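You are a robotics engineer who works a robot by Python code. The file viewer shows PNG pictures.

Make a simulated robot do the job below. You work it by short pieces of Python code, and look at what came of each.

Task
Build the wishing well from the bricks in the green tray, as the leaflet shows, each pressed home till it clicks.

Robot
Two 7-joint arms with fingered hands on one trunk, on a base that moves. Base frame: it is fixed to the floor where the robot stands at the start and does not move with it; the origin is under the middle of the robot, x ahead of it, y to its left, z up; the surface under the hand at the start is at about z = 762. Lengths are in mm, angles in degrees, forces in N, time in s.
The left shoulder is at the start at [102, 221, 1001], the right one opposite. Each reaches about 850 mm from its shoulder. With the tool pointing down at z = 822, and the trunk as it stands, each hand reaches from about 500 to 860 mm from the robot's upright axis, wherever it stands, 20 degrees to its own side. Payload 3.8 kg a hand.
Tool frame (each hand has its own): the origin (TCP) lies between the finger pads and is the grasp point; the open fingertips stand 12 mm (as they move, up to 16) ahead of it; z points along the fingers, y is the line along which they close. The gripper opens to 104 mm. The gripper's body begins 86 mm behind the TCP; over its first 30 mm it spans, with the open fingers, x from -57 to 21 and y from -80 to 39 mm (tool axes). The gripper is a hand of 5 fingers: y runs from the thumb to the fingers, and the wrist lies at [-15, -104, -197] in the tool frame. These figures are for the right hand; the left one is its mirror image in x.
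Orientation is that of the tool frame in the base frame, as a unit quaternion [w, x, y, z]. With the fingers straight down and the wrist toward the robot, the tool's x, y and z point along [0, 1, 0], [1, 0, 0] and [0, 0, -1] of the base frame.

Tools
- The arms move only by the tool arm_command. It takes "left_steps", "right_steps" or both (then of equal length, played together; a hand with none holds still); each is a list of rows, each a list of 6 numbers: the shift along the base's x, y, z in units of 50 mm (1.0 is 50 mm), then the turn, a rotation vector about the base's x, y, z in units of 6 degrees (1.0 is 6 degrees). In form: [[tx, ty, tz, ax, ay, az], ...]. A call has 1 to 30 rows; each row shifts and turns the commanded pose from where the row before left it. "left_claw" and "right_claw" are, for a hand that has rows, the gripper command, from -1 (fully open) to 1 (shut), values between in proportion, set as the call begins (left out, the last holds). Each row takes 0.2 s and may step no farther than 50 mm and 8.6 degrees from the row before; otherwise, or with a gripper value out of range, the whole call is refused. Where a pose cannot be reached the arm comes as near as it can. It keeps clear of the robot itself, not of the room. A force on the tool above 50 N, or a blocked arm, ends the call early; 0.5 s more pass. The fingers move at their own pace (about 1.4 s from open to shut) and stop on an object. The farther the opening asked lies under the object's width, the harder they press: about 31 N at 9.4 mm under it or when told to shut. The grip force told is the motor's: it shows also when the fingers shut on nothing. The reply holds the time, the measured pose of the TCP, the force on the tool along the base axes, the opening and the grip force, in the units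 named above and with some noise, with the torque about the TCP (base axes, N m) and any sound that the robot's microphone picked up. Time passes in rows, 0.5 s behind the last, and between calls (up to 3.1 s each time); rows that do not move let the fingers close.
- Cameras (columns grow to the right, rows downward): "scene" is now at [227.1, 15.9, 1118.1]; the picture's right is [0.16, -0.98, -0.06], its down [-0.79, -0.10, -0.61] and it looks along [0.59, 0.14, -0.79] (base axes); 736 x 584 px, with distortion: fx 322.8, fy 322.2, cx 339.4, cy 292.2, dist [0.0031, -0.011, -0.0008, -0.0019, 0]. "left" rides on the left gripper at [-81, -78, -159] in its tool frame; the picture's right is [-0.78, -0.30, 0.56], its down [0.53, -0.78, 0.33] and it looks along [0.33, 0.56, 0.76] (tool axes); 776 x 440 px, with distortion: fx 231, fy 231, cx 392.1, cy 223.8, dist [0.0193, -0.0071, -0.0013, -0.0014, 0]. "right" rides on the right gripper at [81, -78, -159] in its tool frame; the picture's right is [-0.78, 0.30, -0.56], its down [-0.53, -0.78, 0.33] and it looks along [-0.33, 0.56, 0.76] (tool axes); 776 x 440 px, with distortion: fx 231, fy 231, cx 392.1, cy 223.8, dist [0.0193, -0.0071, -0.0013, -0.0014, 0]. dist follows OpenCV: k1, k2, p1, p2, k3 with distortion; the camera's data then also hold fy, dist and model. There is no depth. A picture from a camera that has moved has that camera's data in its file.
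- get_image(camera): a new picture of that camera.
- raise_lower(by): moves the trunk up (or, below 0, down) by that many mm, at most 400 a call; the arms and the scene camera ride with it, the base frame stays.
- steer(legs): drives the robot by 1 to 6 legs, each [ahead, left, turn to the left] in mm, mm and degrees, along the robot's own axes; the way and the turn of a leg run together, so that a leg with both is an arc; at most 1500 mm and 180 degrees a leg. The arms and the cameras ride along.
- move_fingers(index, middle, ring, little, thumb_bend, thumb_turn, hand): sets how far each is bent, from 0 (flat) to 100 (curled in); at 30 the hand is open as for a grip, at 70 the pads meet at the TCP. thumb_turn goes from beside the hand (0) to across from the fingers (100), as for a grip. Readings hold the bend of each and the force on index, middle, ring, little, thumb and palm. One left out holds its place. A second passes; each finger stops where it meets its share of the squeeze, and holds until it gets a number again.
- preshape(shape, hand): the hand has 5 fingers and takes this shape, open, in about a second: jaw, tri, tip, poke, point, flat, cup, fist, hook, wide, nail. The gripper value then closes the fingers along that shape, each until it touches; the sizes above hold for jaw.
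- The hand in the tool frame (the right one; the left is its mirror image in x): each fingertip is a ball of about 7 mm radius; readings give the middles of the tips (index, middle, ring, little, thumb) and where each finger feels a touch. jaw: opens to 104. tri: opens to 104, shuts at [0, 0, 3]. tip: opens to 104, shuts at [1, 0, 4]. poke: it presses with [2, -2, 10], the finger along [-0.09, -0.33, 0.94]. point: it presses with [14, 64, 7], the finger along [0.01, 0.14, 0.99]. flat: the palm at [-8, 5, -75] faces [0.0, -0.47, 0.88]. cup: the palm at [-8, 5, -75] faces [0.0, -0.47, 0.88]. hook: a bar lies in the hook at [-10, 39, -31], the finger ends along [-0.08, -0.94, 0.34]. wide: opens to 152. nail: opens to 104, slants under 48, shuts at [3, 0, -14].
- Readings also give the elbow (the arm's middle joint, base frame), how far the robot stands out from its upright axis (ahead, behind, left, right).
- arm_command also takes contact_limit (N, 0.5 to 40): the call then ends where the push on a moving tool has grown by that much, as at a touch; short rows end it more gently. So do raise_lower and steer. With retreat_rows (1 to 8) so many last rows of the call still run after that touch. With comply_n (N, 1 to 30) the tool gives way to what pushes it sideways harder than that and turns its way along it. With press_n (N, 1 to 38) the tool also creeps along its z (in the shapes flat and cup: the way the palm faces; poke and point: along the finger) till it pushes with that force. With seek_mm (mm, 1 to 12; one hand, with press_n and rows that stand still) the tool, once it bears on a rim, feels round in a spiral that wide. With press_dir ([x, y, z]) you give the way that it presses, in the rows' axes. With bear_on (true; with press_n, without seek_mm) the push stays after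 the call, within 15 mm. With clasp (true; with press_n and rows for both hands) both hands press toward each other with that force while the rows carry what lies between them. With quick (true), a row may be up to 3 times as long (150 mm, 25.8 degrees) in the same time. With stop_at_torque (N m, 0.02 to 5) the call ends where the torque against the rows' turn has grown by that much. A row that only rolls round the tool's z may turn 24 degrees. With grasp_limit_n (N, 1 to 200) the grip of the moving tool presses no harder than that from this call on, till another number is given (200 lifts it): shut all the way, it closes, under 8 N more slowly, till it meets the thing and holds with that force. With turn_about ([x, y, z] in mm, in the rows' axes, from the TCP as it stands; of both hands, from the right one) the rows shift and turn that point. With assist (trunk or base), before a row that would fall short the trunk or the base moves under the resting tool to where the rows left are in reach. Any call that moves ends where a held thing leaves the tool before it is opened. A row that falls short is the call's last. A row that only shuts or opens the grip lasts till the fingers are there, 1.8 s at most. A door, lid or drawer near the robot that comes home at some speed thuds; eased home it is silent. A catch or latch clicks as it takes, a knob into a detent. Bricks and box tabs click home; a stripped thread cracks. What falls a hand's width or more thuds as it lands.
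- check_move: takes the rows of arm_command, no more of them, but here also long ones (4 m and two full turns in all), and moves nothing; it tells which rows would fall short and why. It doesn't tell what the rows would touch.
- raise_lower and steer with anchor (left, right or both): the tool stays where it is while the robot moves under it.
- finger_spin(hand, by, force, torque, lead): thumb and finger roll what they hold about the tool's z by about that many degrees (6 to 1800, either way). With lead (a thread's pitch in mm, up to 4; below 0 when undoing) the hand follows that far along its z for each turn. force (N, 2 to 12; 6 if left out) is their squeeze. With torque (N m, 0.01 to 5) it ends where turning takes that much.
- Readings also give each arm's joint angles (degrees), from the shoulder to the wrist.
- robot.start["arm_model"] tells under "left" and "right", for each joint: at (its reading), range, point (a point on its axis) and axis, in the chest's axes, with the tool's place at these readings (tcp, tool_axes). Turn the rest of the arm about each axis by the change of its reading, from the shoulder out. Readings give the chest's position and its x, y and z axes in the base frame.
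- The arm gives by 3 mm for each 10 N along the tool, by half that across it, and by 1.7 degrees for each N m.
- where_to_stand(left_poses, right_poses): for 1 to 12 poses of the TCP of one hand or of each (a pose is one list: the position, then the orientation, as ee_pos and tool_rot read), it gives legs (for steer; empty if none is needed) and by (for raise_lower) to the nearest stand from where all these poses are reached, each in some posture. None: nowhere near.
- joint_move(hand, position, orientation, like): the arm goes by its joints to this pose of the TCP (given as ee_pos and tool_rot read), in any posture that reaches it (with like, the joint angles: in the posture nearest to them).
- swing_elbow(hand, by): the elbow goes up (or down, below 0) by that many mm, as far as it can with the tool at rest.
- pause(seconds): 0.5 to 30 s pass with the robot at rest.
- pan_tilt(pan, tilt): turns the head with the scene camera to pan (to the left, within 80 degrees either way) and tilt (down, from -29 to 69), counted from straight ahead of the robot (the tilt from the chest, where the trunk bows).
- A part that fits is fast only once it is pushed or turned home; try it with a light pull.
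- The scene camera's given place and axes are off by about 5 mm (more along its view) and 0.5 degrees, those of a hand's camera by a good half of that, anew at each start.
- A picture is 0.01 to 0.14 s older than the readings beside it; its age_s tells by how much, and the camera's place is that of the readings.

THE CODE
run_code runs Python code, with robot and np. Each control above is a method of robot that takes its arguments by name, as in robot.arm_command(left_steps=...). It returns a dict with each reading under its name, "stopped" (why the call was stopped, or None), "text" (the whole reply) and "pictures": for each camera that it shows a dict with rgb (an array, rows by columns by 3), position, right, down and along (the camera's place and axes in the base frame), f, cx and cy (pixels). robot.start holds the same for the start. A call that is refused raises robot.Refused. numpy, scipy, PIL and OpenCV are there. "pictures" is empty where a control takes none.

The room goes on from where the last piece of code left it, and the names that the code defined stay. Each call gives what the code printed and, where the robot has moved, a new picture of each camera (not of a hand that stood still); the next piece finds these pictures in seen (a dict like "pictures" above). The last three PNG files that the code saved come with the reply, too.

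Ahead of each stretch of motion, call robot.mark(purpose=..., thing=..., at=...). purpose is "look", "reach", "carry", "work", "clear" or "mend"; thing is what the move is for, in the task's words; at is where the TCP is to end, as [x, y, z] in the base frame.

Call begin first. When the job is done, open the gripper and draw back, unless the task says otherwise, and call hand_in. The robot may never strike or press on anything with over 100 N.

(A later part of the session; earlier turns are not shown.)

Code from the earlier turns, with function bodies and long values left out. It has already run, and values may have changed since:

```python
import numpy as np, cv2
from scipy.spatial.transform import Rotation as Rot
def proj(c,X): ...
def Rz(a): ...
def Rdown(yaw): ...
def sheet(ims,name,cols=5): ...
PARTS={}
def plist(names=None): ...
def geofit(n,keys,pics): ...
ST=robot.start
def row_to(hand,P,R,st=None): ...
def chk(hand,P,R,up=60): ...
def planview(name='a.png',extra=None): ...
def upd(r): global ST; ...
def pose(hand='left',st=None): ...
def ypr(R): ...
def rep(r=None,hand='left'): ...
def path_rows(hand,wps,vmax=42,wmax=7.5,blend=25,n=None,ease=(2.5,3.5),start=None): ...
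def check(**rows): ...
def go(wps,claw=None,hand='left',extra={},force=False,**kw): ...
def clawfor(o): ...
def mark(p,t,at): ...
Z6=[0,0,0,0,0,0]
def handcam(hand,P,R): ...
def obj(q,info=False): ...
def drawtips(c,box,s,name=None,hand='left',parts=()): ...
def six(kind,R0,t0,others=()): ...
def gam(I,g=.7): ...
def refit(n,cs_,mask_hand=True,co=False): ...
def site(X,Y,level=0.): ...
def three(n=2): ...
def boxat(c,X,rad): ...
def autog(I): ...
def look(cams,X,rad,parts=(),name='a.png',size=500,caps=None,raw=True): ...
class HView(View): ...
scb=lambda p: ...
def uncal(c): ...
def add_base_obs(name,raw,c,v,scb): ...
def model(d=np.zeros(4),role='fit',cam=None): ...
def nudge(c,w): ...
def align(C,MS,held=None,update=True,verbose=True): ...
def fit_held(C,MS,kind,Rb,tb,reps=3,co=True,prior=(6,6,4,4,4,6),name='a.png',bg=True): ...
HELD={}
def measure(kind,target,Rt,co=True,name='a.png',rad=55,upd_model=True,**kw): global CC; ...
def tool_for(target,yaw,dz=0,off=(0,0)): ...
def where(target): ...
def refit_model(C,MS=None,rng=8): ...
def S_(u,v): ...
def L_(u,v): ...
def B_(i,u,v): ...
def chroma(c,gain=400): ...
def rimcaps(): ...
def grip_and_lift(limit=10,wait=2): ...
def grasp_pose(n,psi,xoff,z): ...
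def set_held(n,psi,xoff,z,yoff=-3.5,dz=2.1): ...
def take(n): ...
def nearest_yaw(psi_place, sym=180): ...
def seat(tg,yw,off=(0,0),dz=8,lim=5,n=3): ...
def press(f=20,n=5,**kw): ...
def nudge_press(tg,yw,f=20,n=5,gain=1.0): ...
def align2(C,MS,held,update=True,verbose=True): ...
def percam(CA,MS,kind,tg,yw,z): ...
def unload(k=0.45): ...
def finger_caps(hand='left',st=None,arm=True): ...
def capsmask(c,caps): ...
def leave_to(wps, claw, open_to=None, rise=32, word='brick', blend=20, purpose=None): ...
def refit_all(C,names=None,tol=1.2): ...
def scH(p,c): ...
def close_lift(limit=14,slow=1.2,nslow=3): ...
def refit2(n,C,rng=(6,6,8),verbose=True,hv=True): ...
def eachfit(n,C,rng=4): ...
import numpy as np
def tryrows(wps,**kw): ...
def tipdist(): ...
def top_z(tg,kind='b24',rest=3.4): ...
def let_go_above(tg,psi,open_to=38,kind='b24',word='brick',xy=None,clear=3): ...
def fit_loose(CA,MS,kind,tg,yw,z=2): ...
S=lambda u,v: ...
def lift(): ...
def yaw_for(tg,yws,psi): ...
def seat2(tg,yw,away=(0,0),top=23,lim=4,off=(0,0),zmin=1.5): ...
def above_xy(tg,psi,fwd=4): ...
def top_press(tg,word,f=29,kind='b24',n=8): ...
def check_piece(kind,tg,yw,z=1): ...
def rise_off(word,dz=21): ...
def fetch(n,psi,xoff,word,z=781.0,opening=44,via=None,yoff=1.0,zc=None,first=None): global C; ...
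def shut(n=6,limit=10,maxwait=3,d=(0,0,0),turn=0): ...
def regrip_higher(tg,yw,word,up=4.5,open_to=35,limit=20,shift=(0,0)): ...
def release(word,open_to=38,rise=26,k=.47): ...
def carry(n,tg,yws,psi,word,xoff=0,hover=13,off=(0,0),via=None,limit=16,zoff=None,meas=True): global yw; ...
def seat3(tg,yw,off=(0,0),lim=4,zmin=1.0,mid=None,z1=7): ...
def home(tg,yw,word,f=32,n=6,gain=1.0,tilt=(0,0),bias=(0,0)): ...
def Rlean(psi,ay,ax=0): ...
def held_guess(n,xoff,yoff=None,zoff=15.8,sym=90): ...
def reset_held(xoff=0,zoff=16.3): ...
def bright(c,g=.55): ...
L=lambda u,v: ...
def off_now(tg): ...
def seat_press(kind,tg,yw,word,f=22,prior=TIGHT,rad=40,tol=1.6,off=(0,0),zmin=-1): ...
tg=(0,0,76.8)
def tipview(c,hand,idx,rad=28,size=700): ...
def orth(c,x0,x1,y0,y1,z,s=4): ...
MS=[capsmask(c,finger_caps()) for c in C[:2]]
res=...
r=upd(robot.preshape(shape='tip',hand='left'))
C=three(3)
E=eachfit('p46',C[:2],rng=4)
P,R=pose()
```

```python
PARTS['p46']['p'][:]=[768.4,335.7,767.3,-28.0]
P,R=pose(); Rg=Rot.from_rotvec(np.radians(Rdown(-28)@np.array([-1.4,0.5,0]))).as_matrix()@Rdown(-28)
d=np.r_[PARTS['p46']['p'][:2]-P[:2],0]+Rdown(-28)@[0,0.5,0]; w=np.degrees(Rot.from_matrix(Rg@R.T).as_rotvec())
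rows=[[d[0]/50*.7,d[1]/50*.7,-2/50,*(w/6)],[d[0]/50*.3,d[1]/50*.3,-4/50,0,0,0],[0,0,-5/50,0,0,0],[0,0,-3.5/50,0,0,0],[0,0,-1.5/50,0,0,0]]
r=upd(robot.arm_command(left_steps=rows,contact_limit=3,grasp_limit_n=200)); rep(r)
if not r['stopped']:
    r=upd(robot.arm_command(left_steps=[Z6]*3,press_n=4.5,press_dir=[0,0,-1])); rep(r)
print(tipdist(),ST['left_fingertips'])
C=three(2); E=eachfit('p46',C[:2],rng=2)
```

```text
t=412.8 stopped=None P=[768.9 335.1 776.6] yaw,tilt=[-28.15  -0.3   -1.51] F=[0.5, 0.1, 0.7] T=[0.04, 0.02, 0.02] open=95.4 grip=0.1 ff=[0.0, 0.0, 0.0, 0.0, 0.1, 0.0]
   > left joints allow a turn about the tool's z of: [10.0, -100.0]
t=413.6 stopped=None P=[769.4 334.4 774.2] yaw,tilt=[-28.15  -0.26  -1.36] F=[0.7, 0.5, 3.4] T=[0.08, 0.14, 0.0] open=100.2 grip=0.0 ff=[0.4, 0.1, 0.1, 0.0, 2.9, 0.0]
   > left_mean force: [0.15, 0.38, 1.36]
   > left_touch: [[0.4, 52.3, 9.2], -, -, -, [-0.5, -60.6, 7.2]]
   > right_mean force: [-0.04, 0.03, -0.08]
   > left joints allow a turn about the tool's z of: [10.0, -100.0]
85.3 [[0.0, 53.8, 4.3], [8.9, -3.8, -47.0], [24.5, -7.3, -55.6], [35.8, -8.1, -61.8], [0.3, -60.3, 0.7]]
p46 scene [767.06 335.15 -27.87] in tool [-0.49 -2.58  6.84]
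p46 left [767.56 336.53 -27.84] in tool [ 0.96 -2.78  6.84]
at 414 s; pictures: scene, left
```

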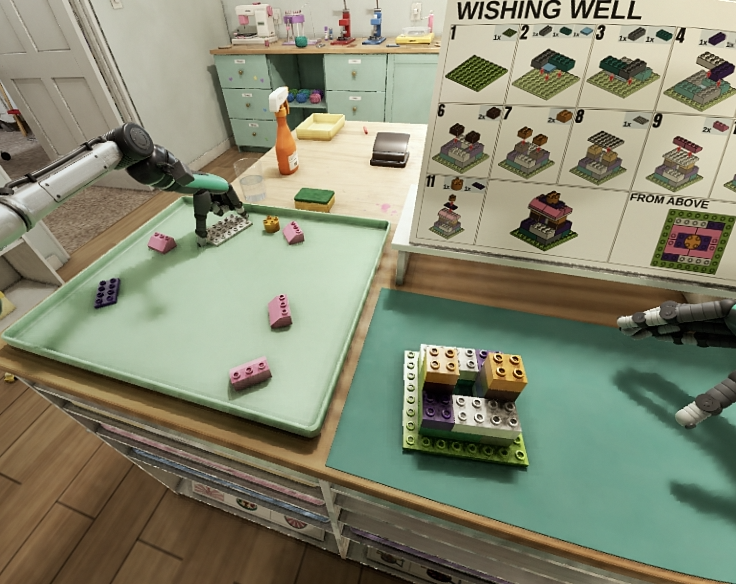

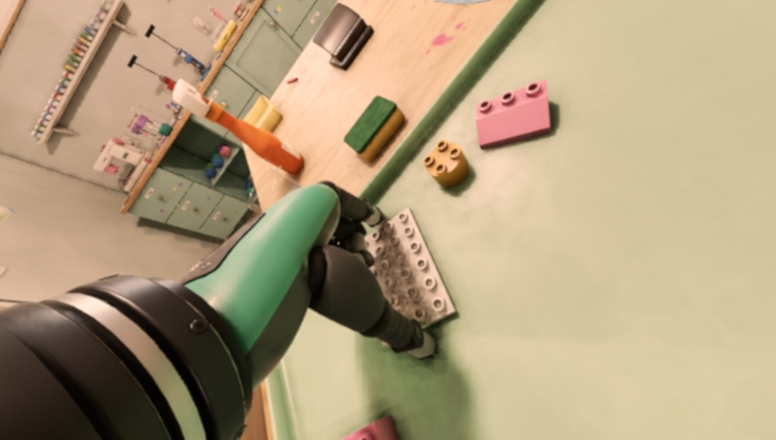

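```python
P,R=pose(); w=R@np.array([0.95,0,0])
r=upd(robot.arm_command(left_steps=[[0,0,0,*(w/6)]]+[Z6]*5,press_n=6,press_dir=[0,0,-1],left_claw=1,grasp_limit_n=5)); rep(r); print(ST['left_fingertips'],ST['left_bend'])
```

```text
t=415.4 stopped=None P=[769.9 333.7 776.2] yaw,tilt=[-27.99   0.06  -0.77] F=[-0.9, 0.4, 6.1] T=[0.01, 0.01, 0.01] open=96.2 grip=4.9 ff=[6.0, 0.0, 0.0, 0.1, 6.9, 0.0]
   > left_mean force: [-0.18, -0.23, 6.11]
   > left_touch: [[0.4, 46.2, 6.2], -, -, -, [-0.6, -52.8, 4.6]]
   > right_mean force: [0.07, 0.17, -0.18]
   > left joints allow a turn about the tool's z of: [10.0, -100.0]
[[0.4, 50.3, 4.7], [8.2, -3.1, -56.5], [24.4, -5.8, -62.8], [36.0, -7.4, -67.9], [-0.4, -57.2, 1.9]] [35.0, 99.0, 100.0, 100.0, 32.0, 98.0]
at 415 s; pictures: scene, left
```

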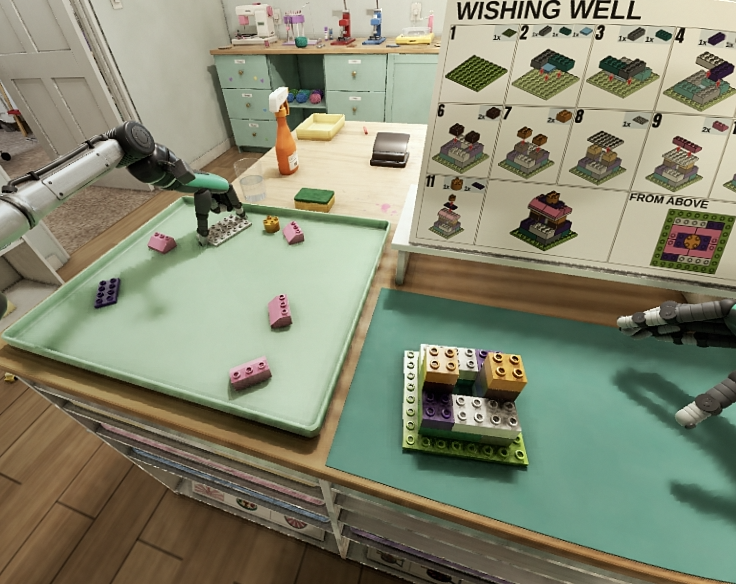

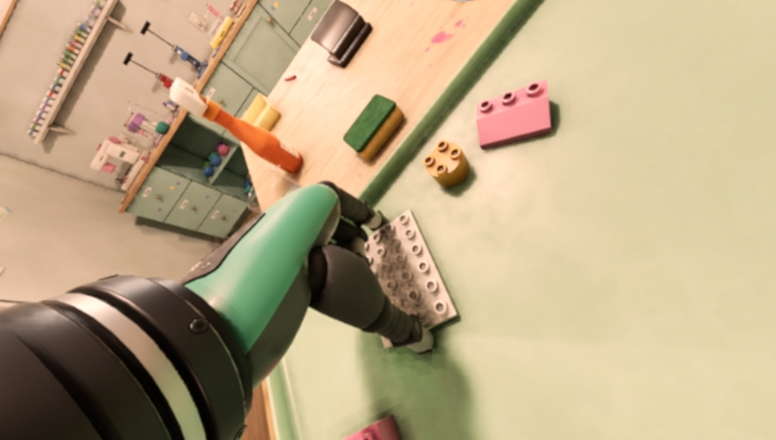

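```python
mark('carry','white 4x6 plate',site(*tg)+[0,0,15])
r=upd(robot.arm_command(left_steps=[[0,0,.04,0,0,0],[0,0,.06,0,0,0],[0,0,.1,0,0,0],[0,0,.12,0,0,0]])); rep(r); print(ST['left_fingertips'])
C=three(3); P,R=pose(); C0=C; look(C[:2],P+[0,0,-10],75,[],name='a.png',size=700,raw=False)
```

```text
t=416.6 stopped=None P=[769.6 334.5 788. ] yaw,tilt=[-28.15   0.31  -0.75] F=[-0.5, 0.0, 0.1] T=[-0.01, 0.01, 0.0] open=91.6 grip=5.1 ff=[0.0, 0.0, 0.0, 0.0, 0.1, 0.0]
   > left joints allow a turn about the tool's z of: [10.0, -100.0]
[[-0.1, 42.1, 6.7], [8.2, -3.1, -56.5], [25.3, -5.0, -64.1], [36.8, -5.7, -69.5], [-1.0, -45.2, 4.0]]
at 417 s; pictures: scene, left, a.png
```

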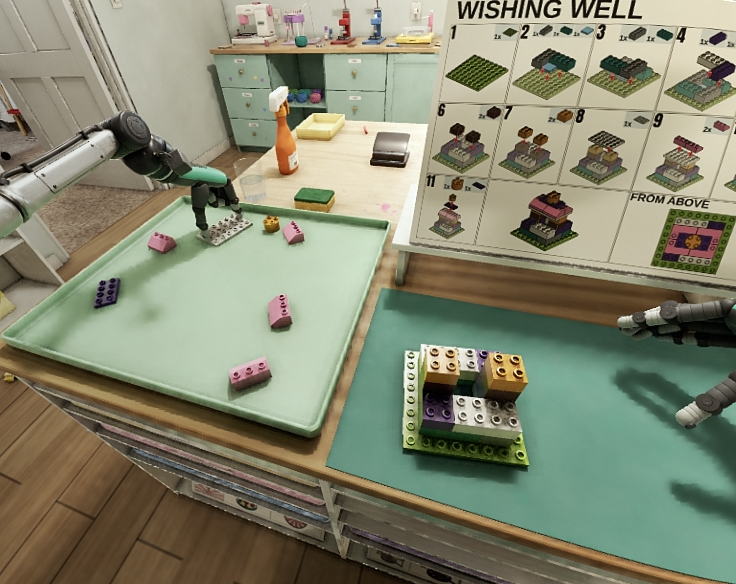

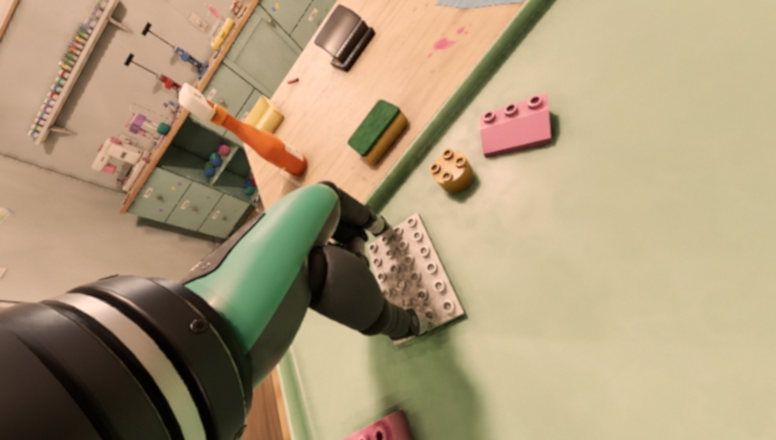

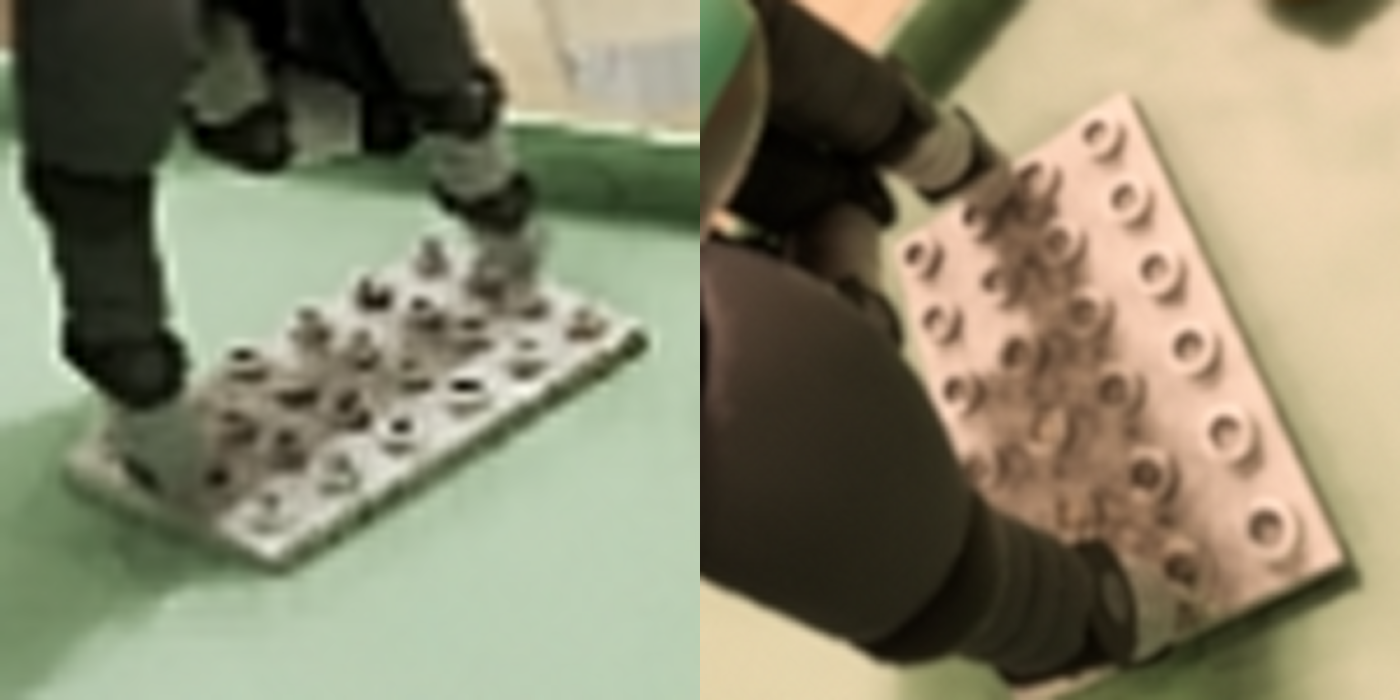

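```python
def sideview(c,hand,idx,x=None,half=32,s=10):
    P,R=pose(hand); T=np.array(ST[hand+'_fingertips'])[idx]; x=T[0] if x is None else x
    ys=np.arange(T[1]-half,T[1]+half,1/s); zs=np.arange(T[2]-half*1.4,T[2]+half*.6,1/s); Z,Y=np.meshgrid(zs,ys,indexing='ij')
    X=P+np.c_[np.full(Y.size,x),Y.ravel(),Z.ravel()]@R.T
    uv=np.array(proj(c,X)).reshape(Y.shape+(2,)).astype(np.float32)
    I=cv2.remap(autog(c['rgb']),uv[...,0],uv[...,1],cv2.INTER_CUBIC); o=(int(half*s),int(half*1.4*s))
    cv2.circle(I,o,7*s,(255,0,0),1); cv2.line(I,o,(o[0],o[1]-30*s),(0,255,255),1)
    for a in (-20,20): cv2.line(I,o,(int(o[0]+30*s*np.sin(np.radians(a))),int(o[1]-30*s*np.cos(np.radians(a)))),(0,0,255),1)
    return I[:640,:640]
C=three(4)
sheet([sideview(C[0],'right',4),sideview(C[2],'right',4),sideview(C[0],'right',0),sideview(C[2],'right',0)],'a.png',2)
P,R=pose(); look(C[:2],P+[0,0,-10],75,[],name='b.png',size=600,raw=False)
```

```text
at 420 s; pictures: a.png, b.png
```

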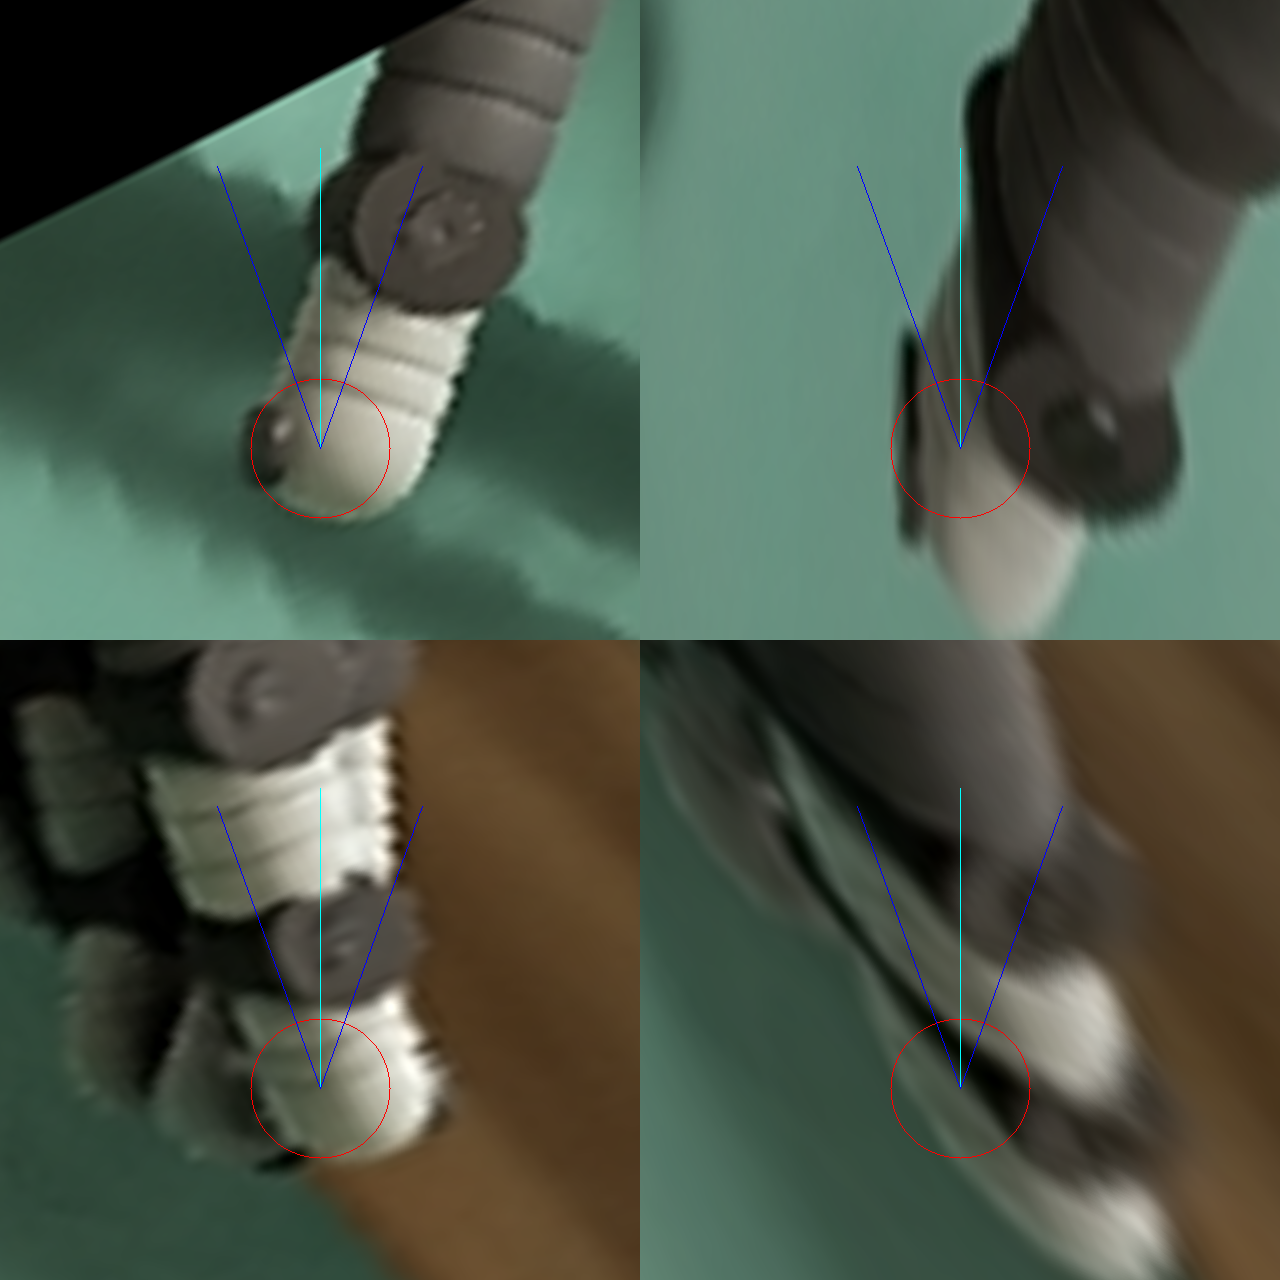

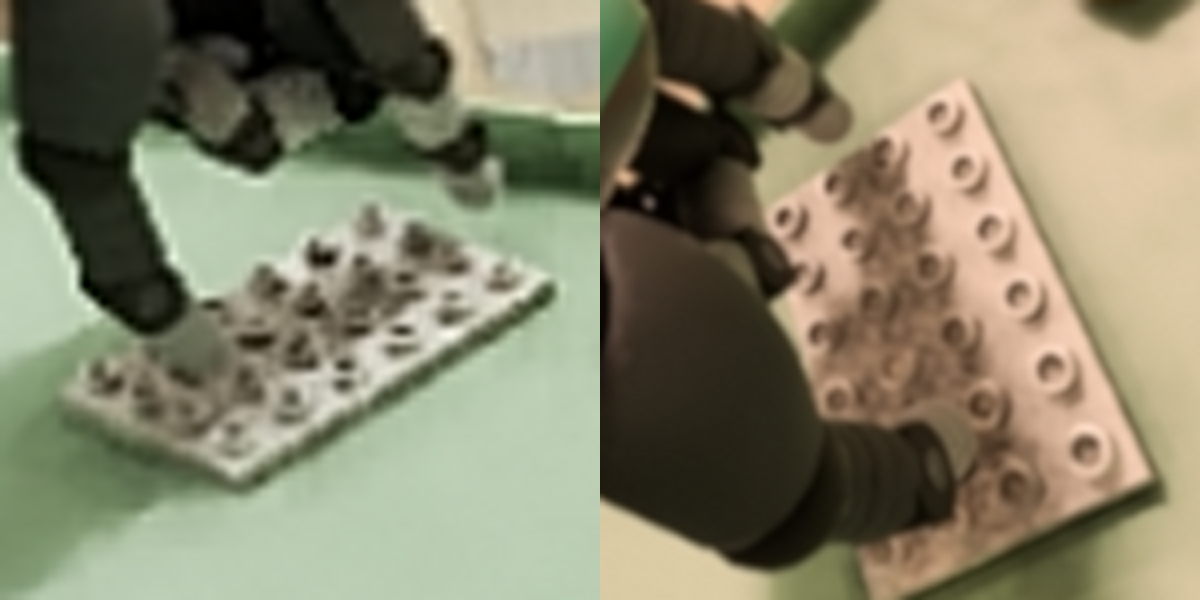

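```python
P,R=pose(); mark('mend','white 4x6 plate',[762,339,777])
r=upd(robot.arm_command(left_steps=[[-4/50,2.5/50,7/50,0,0,0]])); rep(r)
r=upd(robot.preshape(shape='tri',hand='left')); rep(r); print(ST['left_fingertips'])
PARTS['p46']['p'][:]=[762,339,767.3,-28]
C=three(3); E=eachfit('p46',C[:2],rng=5); P,R=pose()
if 'left' in E: PARTS['p46']['p'][[0,1,3]]=E['left']
look(C[:2],P+[0,0,-20],85,plist(['p46']),name='a.png',size=600,raw=False)
sheet([orth(C[0],371,531,201,401,767),orth(C[0],371,531,201,401,786)],'b.png',2)
```

```text
t=420.5 stopped=stopped in row 1 (left hand): the held thing left the tool; the commanded pose is now the measured one P=[768.6 334.1 787.4] yaw,tilt=[-28.15   0.16  -0.71] F=[-0.2, -0.1, 0.1] T=[-0.03, -0.01, -0.02] open=53.2 grip=0.0 ff=[0.2, 0.1, 0.0, 0.1, 0.3, 0.1]
   > left joints allow a turn about the tool's z of: [10.0, -100.0]
   > stopped in row 1 (left hand): the held thing left the tool; the commanded pose is now the measured one
t=421.4 stopped=None P=[768.4 334.3 787.5] yaw,tilt=[-28.15   0.16  -0.71] F=[-0.7, 0.3, -0.2] T=[0.01, 0.02, 0.03] open=93.8 grip=0.1 ff=[0.0, 0.0, 0.0, 0.0, 0.0, 0.1]
[[-8.4, 58.8, 3.2], [9.5, 56.2, 3.9], [25.2, -6.8, -55.0], [36.5, -8.0, -61.8], [0.3, -57.6, 2.2]]
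p46 scene [765.34 345.56 -27.87] in tool [ 8.32 -8.21 20.19]
p46 left [765.18 336.5  -27.58] in tool [ 0.25 -4.07 20.16]
at 422 s; pictures: scene, left, a.png, b.png
```

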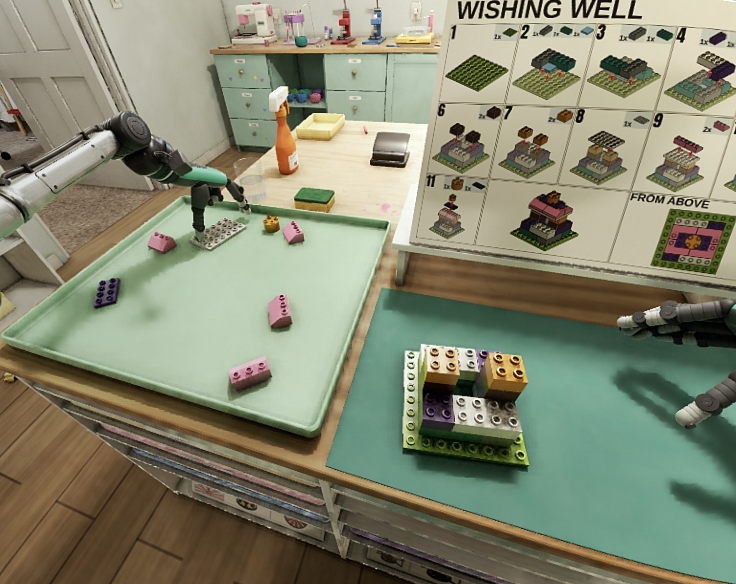

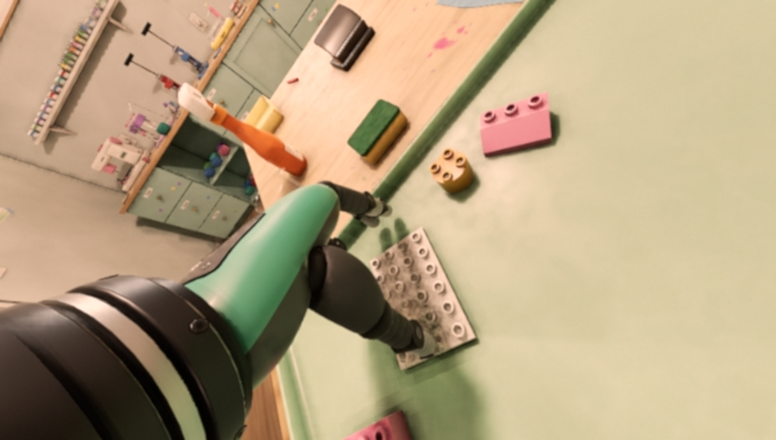

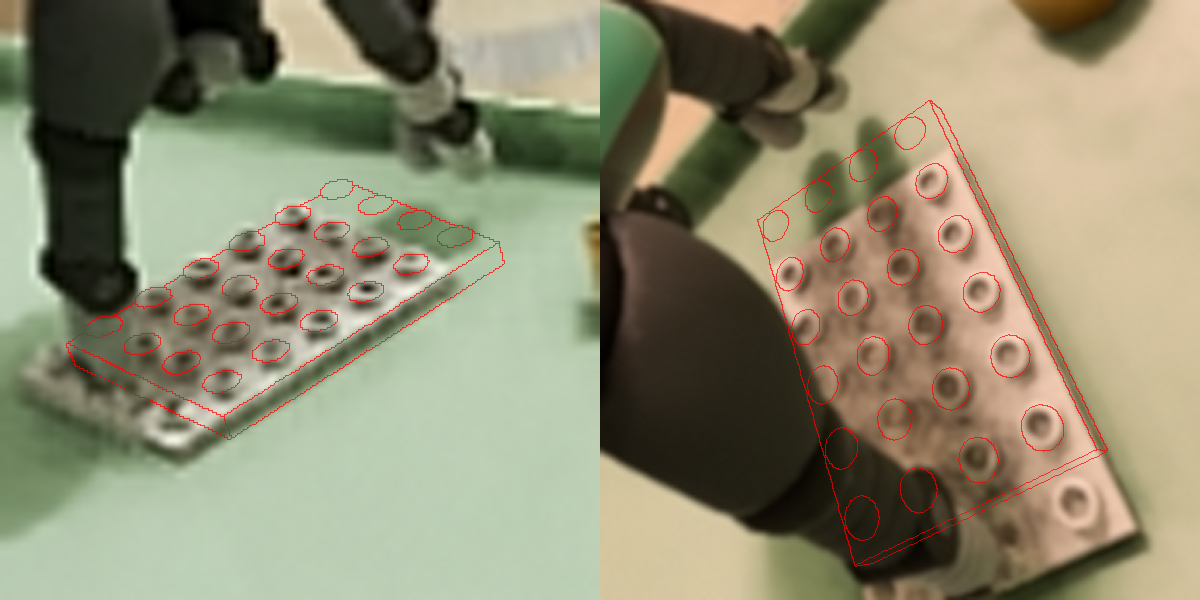

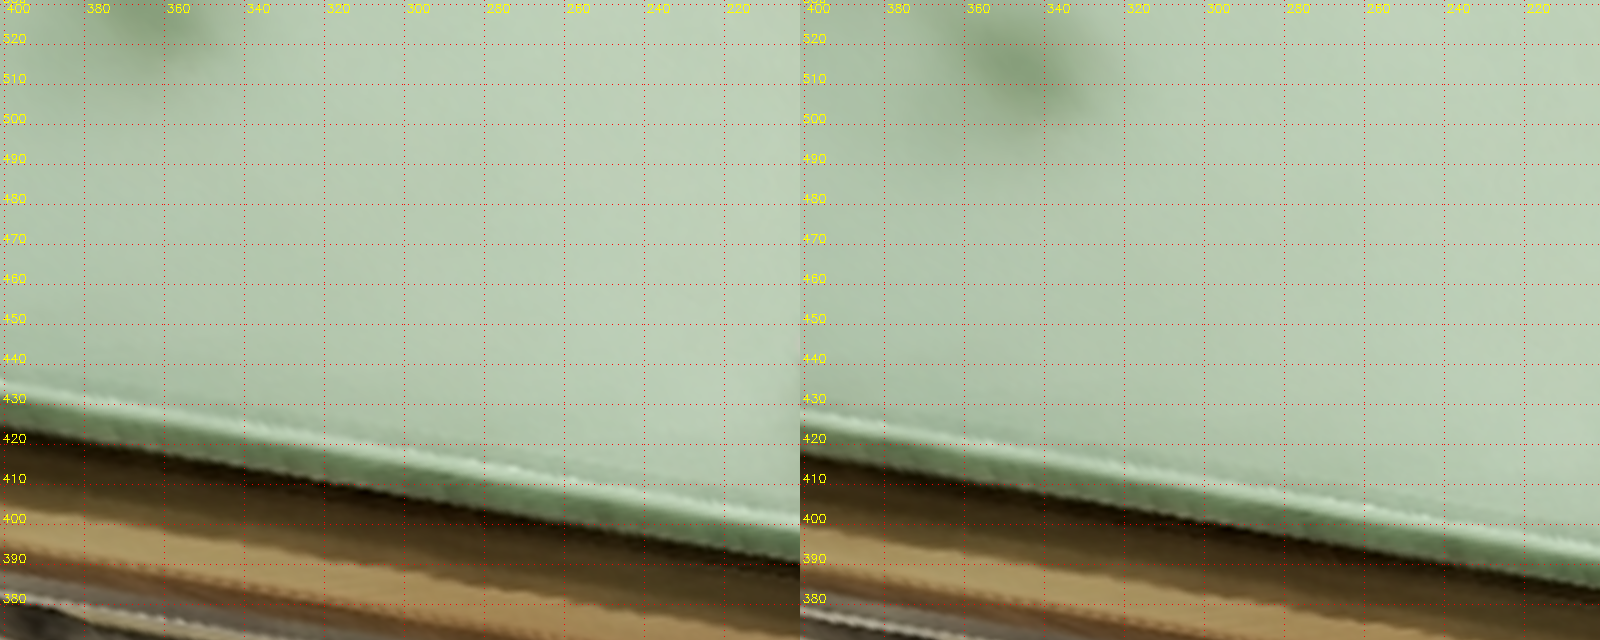

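```python
PARTS['p46']['p'][:]=[751.0,343.9,767.3,-27.6]
E=eachfit('p46',C[:2],rng=1.5)
if 'left' in E and np.hypot(*(E['left'][:2]-[751,343.9]))<3: PARTS['p46']['p'][[0,1,3]]=E['left']
g=PARTS['p46']['p']; P,R=pose()
def Rtilt(psi,ax,ay): return Rot.from_rotvec(np.radians(Rdown(psi)@np.array([ax,ay,0]))).as_matrix()@Rdown(psi)
for X,Rr in (([482,290,777],Rtilt(-9,-1,2)),([450,295,790],Rtilt(-9,13,2)),([452,294,790],Rlean(-99,0)),([452,294,790],Rlean(81,0))):
    print(chk('left',X,Rr,up=10))
Rg=Rtilt(g[3],-1.1,2.0); mark('mend','white 4x6 plate',np.r_[g[:2],777])
r=go([(P+[-2,1,5],R),(np.r_[g[:2],P[2]+4],Rg),(np.r_[g[:2],779],Rg)],blend=3,extra=dict(grasp_limit_n=200))
if not r['stopped']:
    r=upd(robot.arm_command(left_steps=[Z6]*3,press_n=4,press_dir=[0,0,-1])); rep(r); print(ST['left_fingertips'])
```

```text
p46 scene [751.33 343.4  -26.92] in tool [ -0.19 -19.54  20.01]
p46 left [751.31 343.71 -27.44] in tool [  0.07 -19.7   20.01]
(True, 'every row is in reach')
(True, 'every row is in reach')
(True, 'every row is in reach')
(True, 'every row is in reach')
t=422.8 stopped=None P=[753.1 344.8 779.1] yaw,tilt=[-27.33   1.29  -1.9 ] F=[0.4, -0.7, -0.2] T=[0.0, 0.01, -0.01] open=99.0 grip=0.0 ff=[0.2, 0.0, 0.0, 0.0, 0.0, 0.0]
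   > left joints allow a turn about the tool's z of: [20.0, -110.0]
t=423.9 stopped=None P=[752.7 344.4 776.4] yaw,tilt=[-27.42   1.19  -1.96] F=[-0.5, 0.3, 2.6] T=[-0.02, -0.06, 0.03] open=99.1 grip=0.1 ff=[0.0, 1.7, 0.0, 0.0, 0.5, 0.0]
   > left_mean force: [-0.17, 0.38, 0.63]
   > left_touch: [-, [4.4, 62.2, 12.3], -, -, [-1.6, -59.4, 8.9]]
   > right_mean force: [-0.29, 0.08, -0.11]
   > left joints allow a turn about the tool's z of: [20.0, -110.0]
[[-8.4, 58.8, 3.2], [9.4, 59.1, 4.1], [25.2, -6.8, -55.0], [36.5, -8.0, -61.8], [-0.1, -58.9, 1.6]]
at 424 s; pictures: scene, left
```

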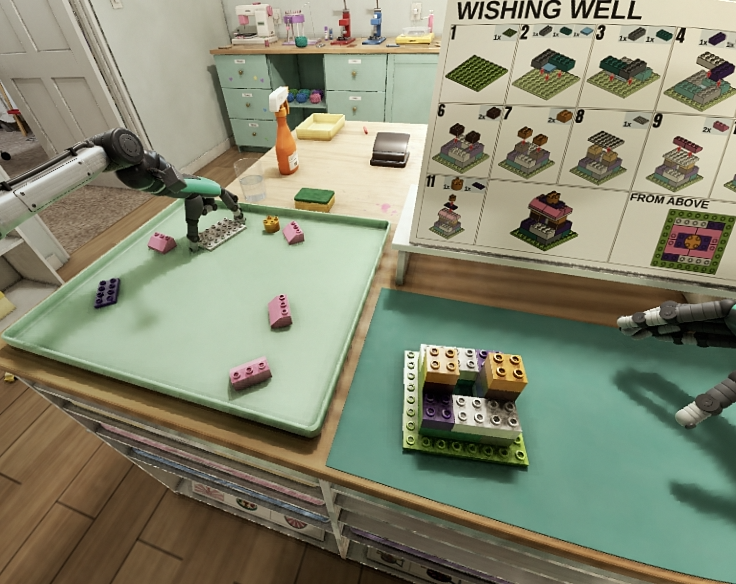

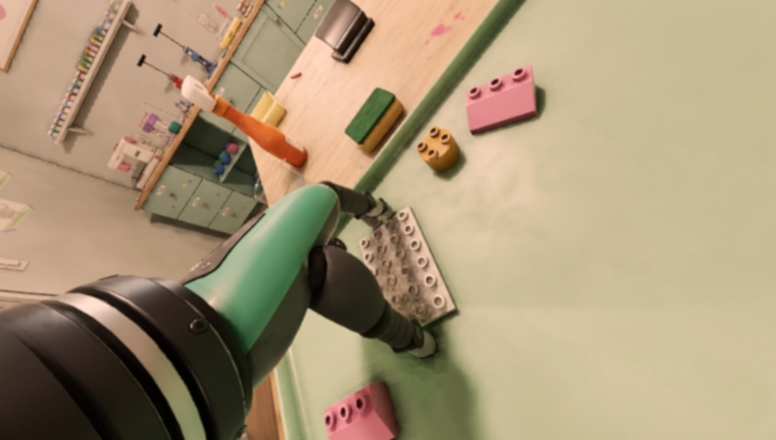

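```python
mark('mend','white 4x6 plate',[492,290,777])
r=upd(robot.arm_command(left_steps=[Z6]*4,press_n=4,press_dir=[0,0,-1],left_claw=1,grasp_limit_n=3.5)); rep(r); print(ST['left_fingertips'],ST['left_bend'])
P,R=pose()
if not r['stopped'] and ST['left_finger forces'][4]>2:
    prof=np.array([.15,.4,.7]+[1]*9+[.75,.45,.2]); prof/=prof.sum(); d=np.array([494,289])-P[:2]; dpsi=-9-ypr(R)[0]
    wz=np.array([1.]*9+[.6,.3]+[0]*4); wz/=wz.sum()
    rows=[[d[0]*a/50,d[1]*a/50,0,0,0,dpsi*b/6] for a,b in zip(prof,wz)]
    r=upd(robot.arm_command(left_steps=rows,press_n=3.5,press_dir=[0,0,-1])); rep(r); print(ST['left_fingertips'],ST['left_bend'])
P,R=pose(); PARTS['p46']['p'][:]=[P[0],P[1],767.3,ypr(R)[0]]
C=three(3); E=eachfit('p46',C[:2],rng=3); look(C[:2],P+[0,0,-10],85,plist(['p46']),name='a.png',size=700,raw=False)
```

```text
t=425.4 stopped=None P=[752.3 344.1 776.7] yaw,tilt=[-27.42   1.33  -1.74] F=[0.1, 0.6, 5.0] T=[0.1, 0.12, 0.0] open=92.8 grip=3.4 ff=[0.4, 2.9, 0.0, 0.0, 5.2, 0.0]
   > left_mean force: [0.23, -0.14, 4.47]
   > left_touch: [[-9.3, 47.6, 5.5], [8.2, 50.1, 6.7], -, -, [-1.1, -53.0, 6.1]]
   > right_mean force: [0.18, -0.15, -0.07]
   > left joints allow a turn about the tool's z of: [20.0, -110.0]
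[[-9.8, 53.3, 4.0], [9.4, 53.0, 4.6], [25.3, -7.5, -60.0], [36.4, -7.3, -66.2], [0.1, -54.1, 2.7]] [34.0, 35.0, 98.0, 99.0, 34.0, 98.0]
t=428.8 stopped=None P=[494.  287.9 778.6] yaw,tilt=[-9.01  2.22 -1.72] F=[1.1, -0.3, 4.3] T=[0.01, 0.06, 0.02] open=93.6 grip=3.5 ff=[1.3, 3.1, 0.1, 0.0, 6.6, 0.0]
   > left_touch: [[-8.6, 48.9, 6.3], [9.3, 48.6, 6.1], -, -, [-2.0, -51.8, 6.7]]
   > left joints allow a turn about the tool's z of: [210.0, -120.0]
[[-9.8, 53.3, 4.0], [9.4, 53.0, 4.6], [25.0, -5.6, -60.4], [36.9, -6.5, -66.1], [-0.9, -53.0, 3.4]] [33.0, 35.0, 99.0, 100.0, 35.0, 98.0]
p46 scene [495.08 290.27  -9.54] in tool [ 2.02  0.43 11.41]
p46 left [495.02 290.07  -9.47] in tool [ 1.82  0.4  11.4 ]
at 429 s; pictures: scene, left, a.png
```

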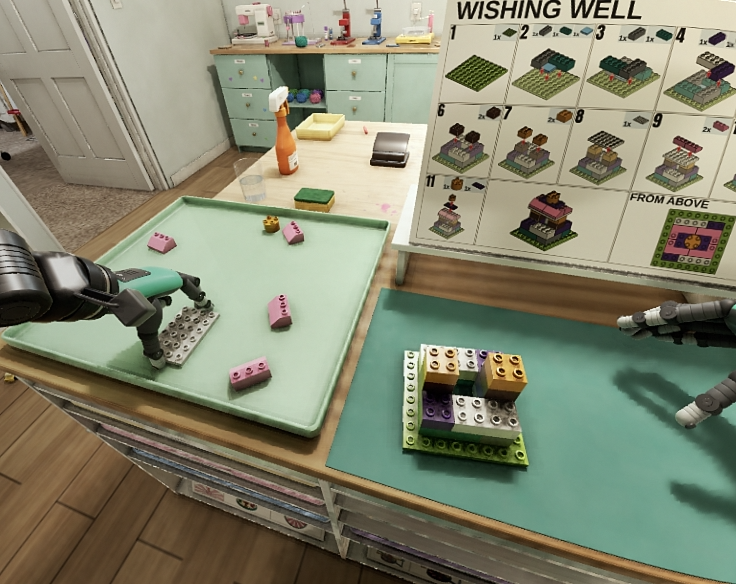

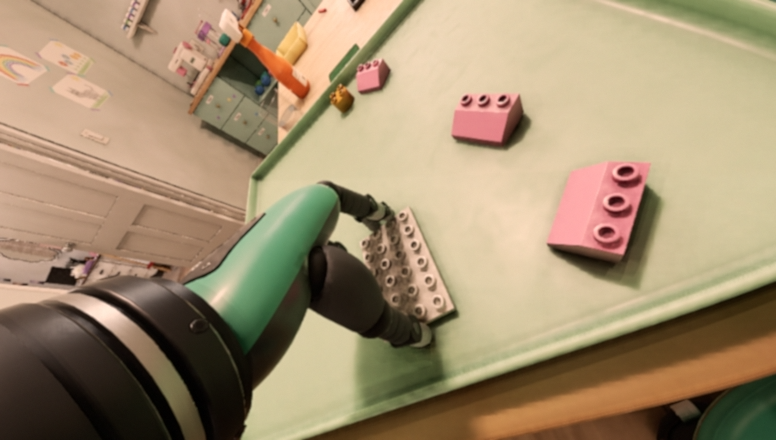

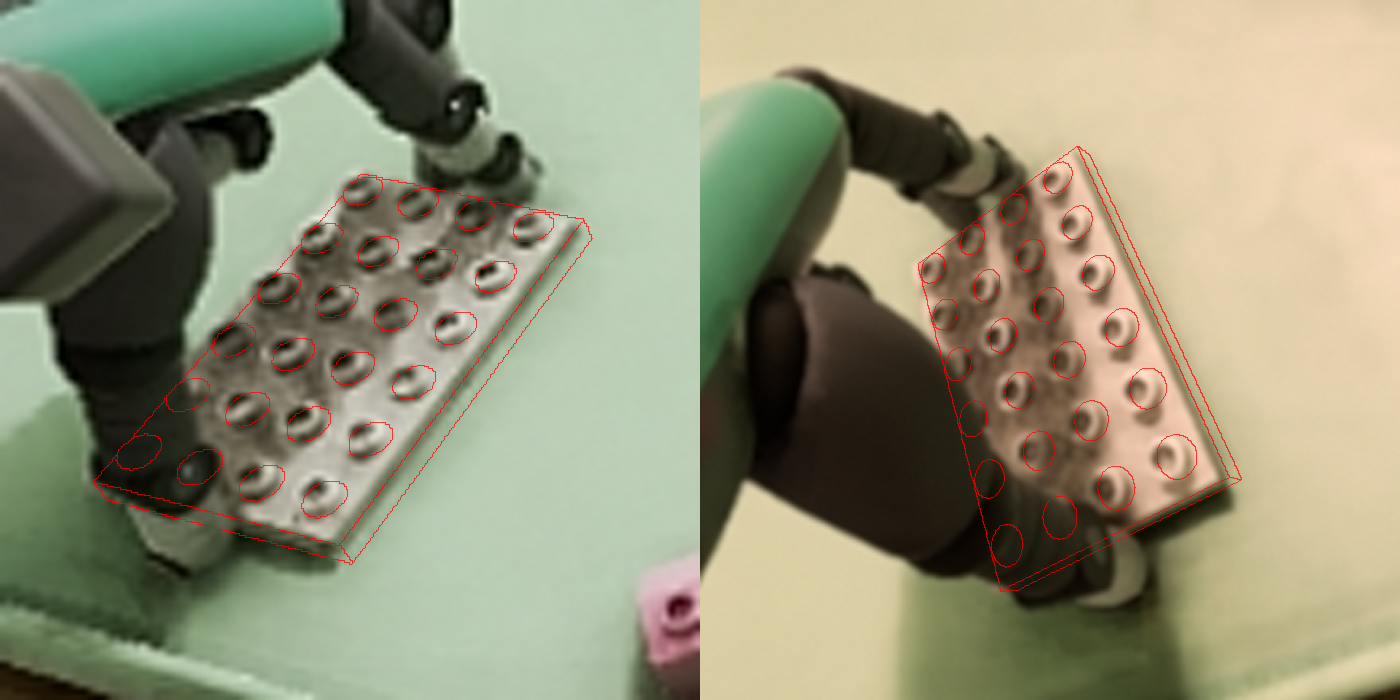

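```python
P,R=pose(); Rh=Rdown(-9.0); ax=Rh@[1,0,0]; u=Rh@[0,-1,0]
piv=R@np.array([0,53,11.5])
test=Rot.from_rotvec(np.radians(10*ax)).as_matrix()@(R@[0,-53,9]-piv)+piv-R@[0,-53,9]; print('thumb shift for +10deg',test)
assert test[2]>10
rot=[2.5,6.5,6.5,0,0,0,-2.6]; adv=[0,4,11,16,12,5,0]
mark('mend','white 4x6 plate',P+u*45+[0,0,12])
rows=[[*(u*a/50),*(ax*t/6)] for a,t in zip(adv,rot)]
r=upd(robot.arm_command(left_steps=rows,press_n=3.5,press_dir=[0,0,-1],turn_about=list(piv))); rep(r); print(ST['left_fingertips'],ST['left_bend'])
C=three(3); P,R=pose(); look(C[:2],P+[0,0,-10],85,[],name='a.png',size=700,raw=False)
```

```text
thumb shift for +10deg [ 1.59 -0.25 18.41]
t=430.6 stopped=None P=[451.2 295.4 788.1] yaw,tilt=[-9.37  4.02 10.34] F=[1.8, 0.0, 6.7] T=[0.01, -0.34, 0.04] open=93.3 grip=3.2 ff=[1.6, 5.9, 0.0, 0.0, 2.9, 0.0]
   > left_touch: [[-8.6, 50.0, 6.8], [6.1, 52.3, 10.2], -, -, [0.3, -45.5, 3.8]]
   > left joints allow a turn about the tool's z of: [200.0, -140.0]
[[-9.2, 54.9, 3.9], [8.7, 54.0, 3.9], [25.0, -5.6, -60.4], [36.9, -6.5, -66.1], [-0.9, -53.0, 3.4]] [33.0, 34.0, 99.0, 100.0, 35.0, 98.0]
at 431 s; pictures: scene, left, a.png
```

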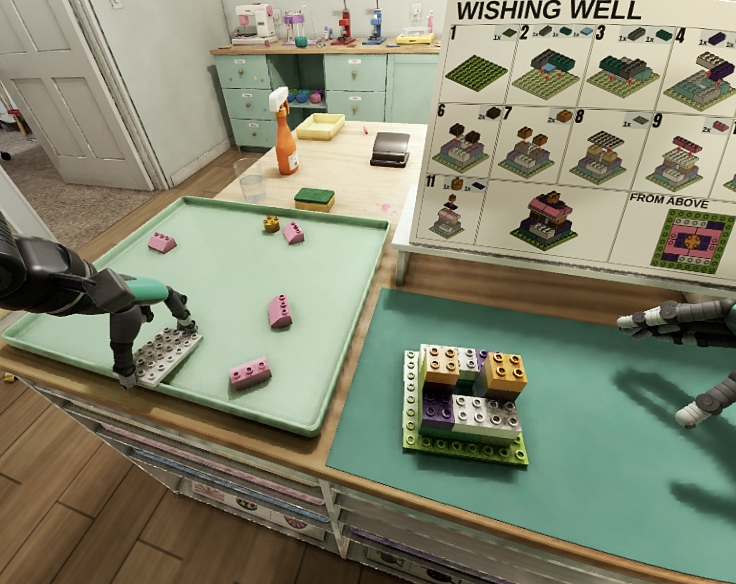

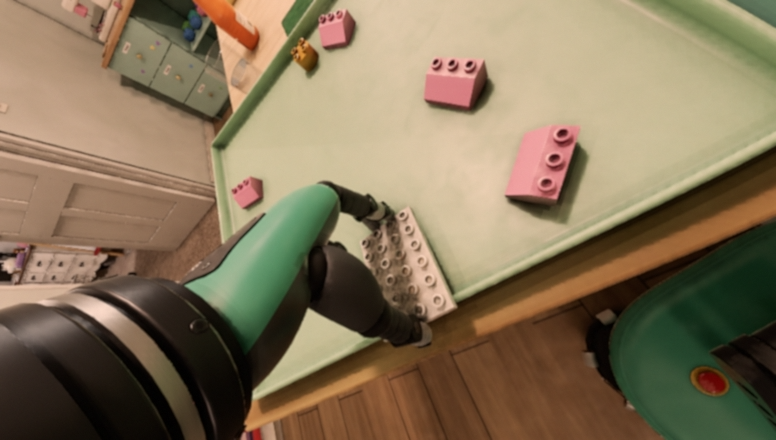

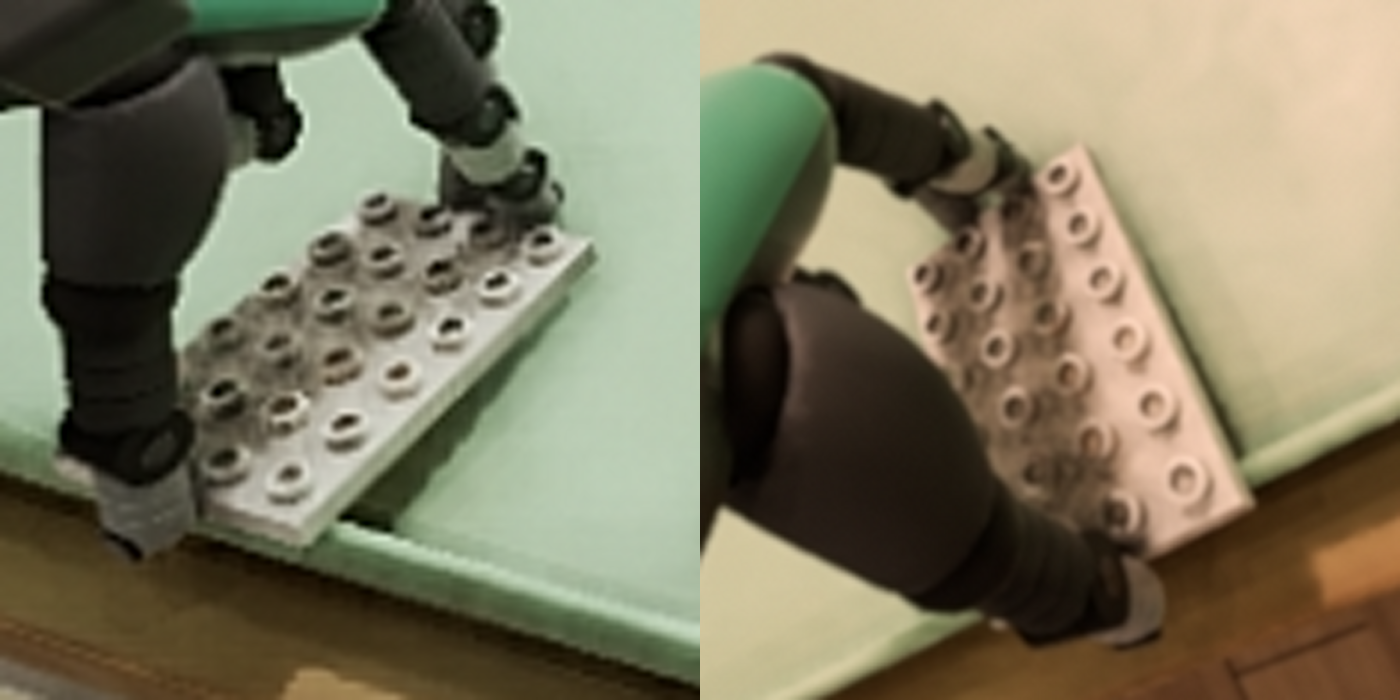

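```python
P,R=pose(); Rh=Rdown(-9.4); ax=Rh@[1,0,0]; Rt=Rot.from_rotvec(np.radians(12.3*ax)).as_matrix(); n_=Rt@[0,0,1]
B=P+R@np.array([1.5,1.3,10.6]); print('plate bottom centre',B,n_)
Rg=Rt@Rdown(-99.4); Pg=B+n_*7.2+Rg@[-4,0,0]; print(Pg, Rg@[1,0,0]); mark('mend','white 4x6 plate',Pg)
r=upd(robot.arm_command(left_steps=[[0,0,1.2/50,0,0,0],[0,0,1.2/50,0,0,0],[*(n_*2/50),0,0,0],[*(n_*7/50),0,0,0]],left_claw=-1,grasp_limit_n=200)); rep(r); print(ST['left_fingertips'])
if not r['stopped']:
    P,R=pose()
    r=go([(B+n_*30,Rt@Rdown(-16)),(B+n_*31,Rt@Rdown(-58)),(Pg+n_*22,Rg),(Pg+n_*15,Rg)],claw=clawfor(77),blend=3,wmax=8.3)
C=three(3); P,R=pose(); MS=[capsmask(c,finger_caps()) for c in C[:2]]
res=fit_held(C[:2],MS,'p46',Rt@Rz(-9.4),B,co=False,prior=(3,3,1.5,2,2,3)); print(res[1],'in tool',R.T@(res[1]-P), np.degrees(Rot.from_matrix(res[0]@(Rt@Rz(-9.4)).T).as_rotvec()))
look(C[:2],res[1],80,[('p46',res[0],res[1])],name='a.png',size=700,raw=False); print(ST['left_fingertips'])
```

```text
plate bottom centre [450.81 297.41 777.51] [ 0.21 -0.03  0.98]
[448.47 297.8  785.4 ] [ 0.96 -0.16 -0.21]
t=431.9 stopped=None P=[451.1 296.7 796.4] yaw,tilt=[-9.55  3.71 11.26] F=[-0.5, -0.2, -0.5] T=[-0.01, 0.02, 0.02] open=97.2 grip=0.1 ff=[0.0, 0.0, 0.0, 0.0, 0.0, 0.0]
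   > left joints allow a turn about the tool's z of: [200.0, -140.0]
[[-8.2, 54.2, 4.3], [8.5, 59.5, 3.9], [25.2, -5.7, -59.2], [36.7, -6.6, -63.9], [0.2, -59.9, 1.8]]
t=435.1 stopped=None P=[451.7 294.9 799.3] yaw,tilt=[-99.12   2.09  11.81] F=[-0.2, 0.9, 0.3] T=[0.01, 0.01, 0.0] open=76.2 grip=0.1 ff=[0.1, 0.1, 0.0, 0.0, 0.0, 0.0]
   > left joints allow a turn about the tool's z of: [110.0, -230.0]
fit [1.   0.45 1.6  0.88 0.62 0.68] sd [0.04 0.05 0.08 0.14 0.11 0.07] views 2
[451.81 297.86 779.11] in tool [ 3.84 -2.87 19.83] [0.88 0.62 0.68]
[[-8.9, 45.8, 3.9], [9.3, 45.7, 3.5], [25.3, -7.0, -55.0], [35.4, -8.3, -61.2], [0.3, -45.6, 2.8]]
at 435 s; pictures: scene, left, a.png
```

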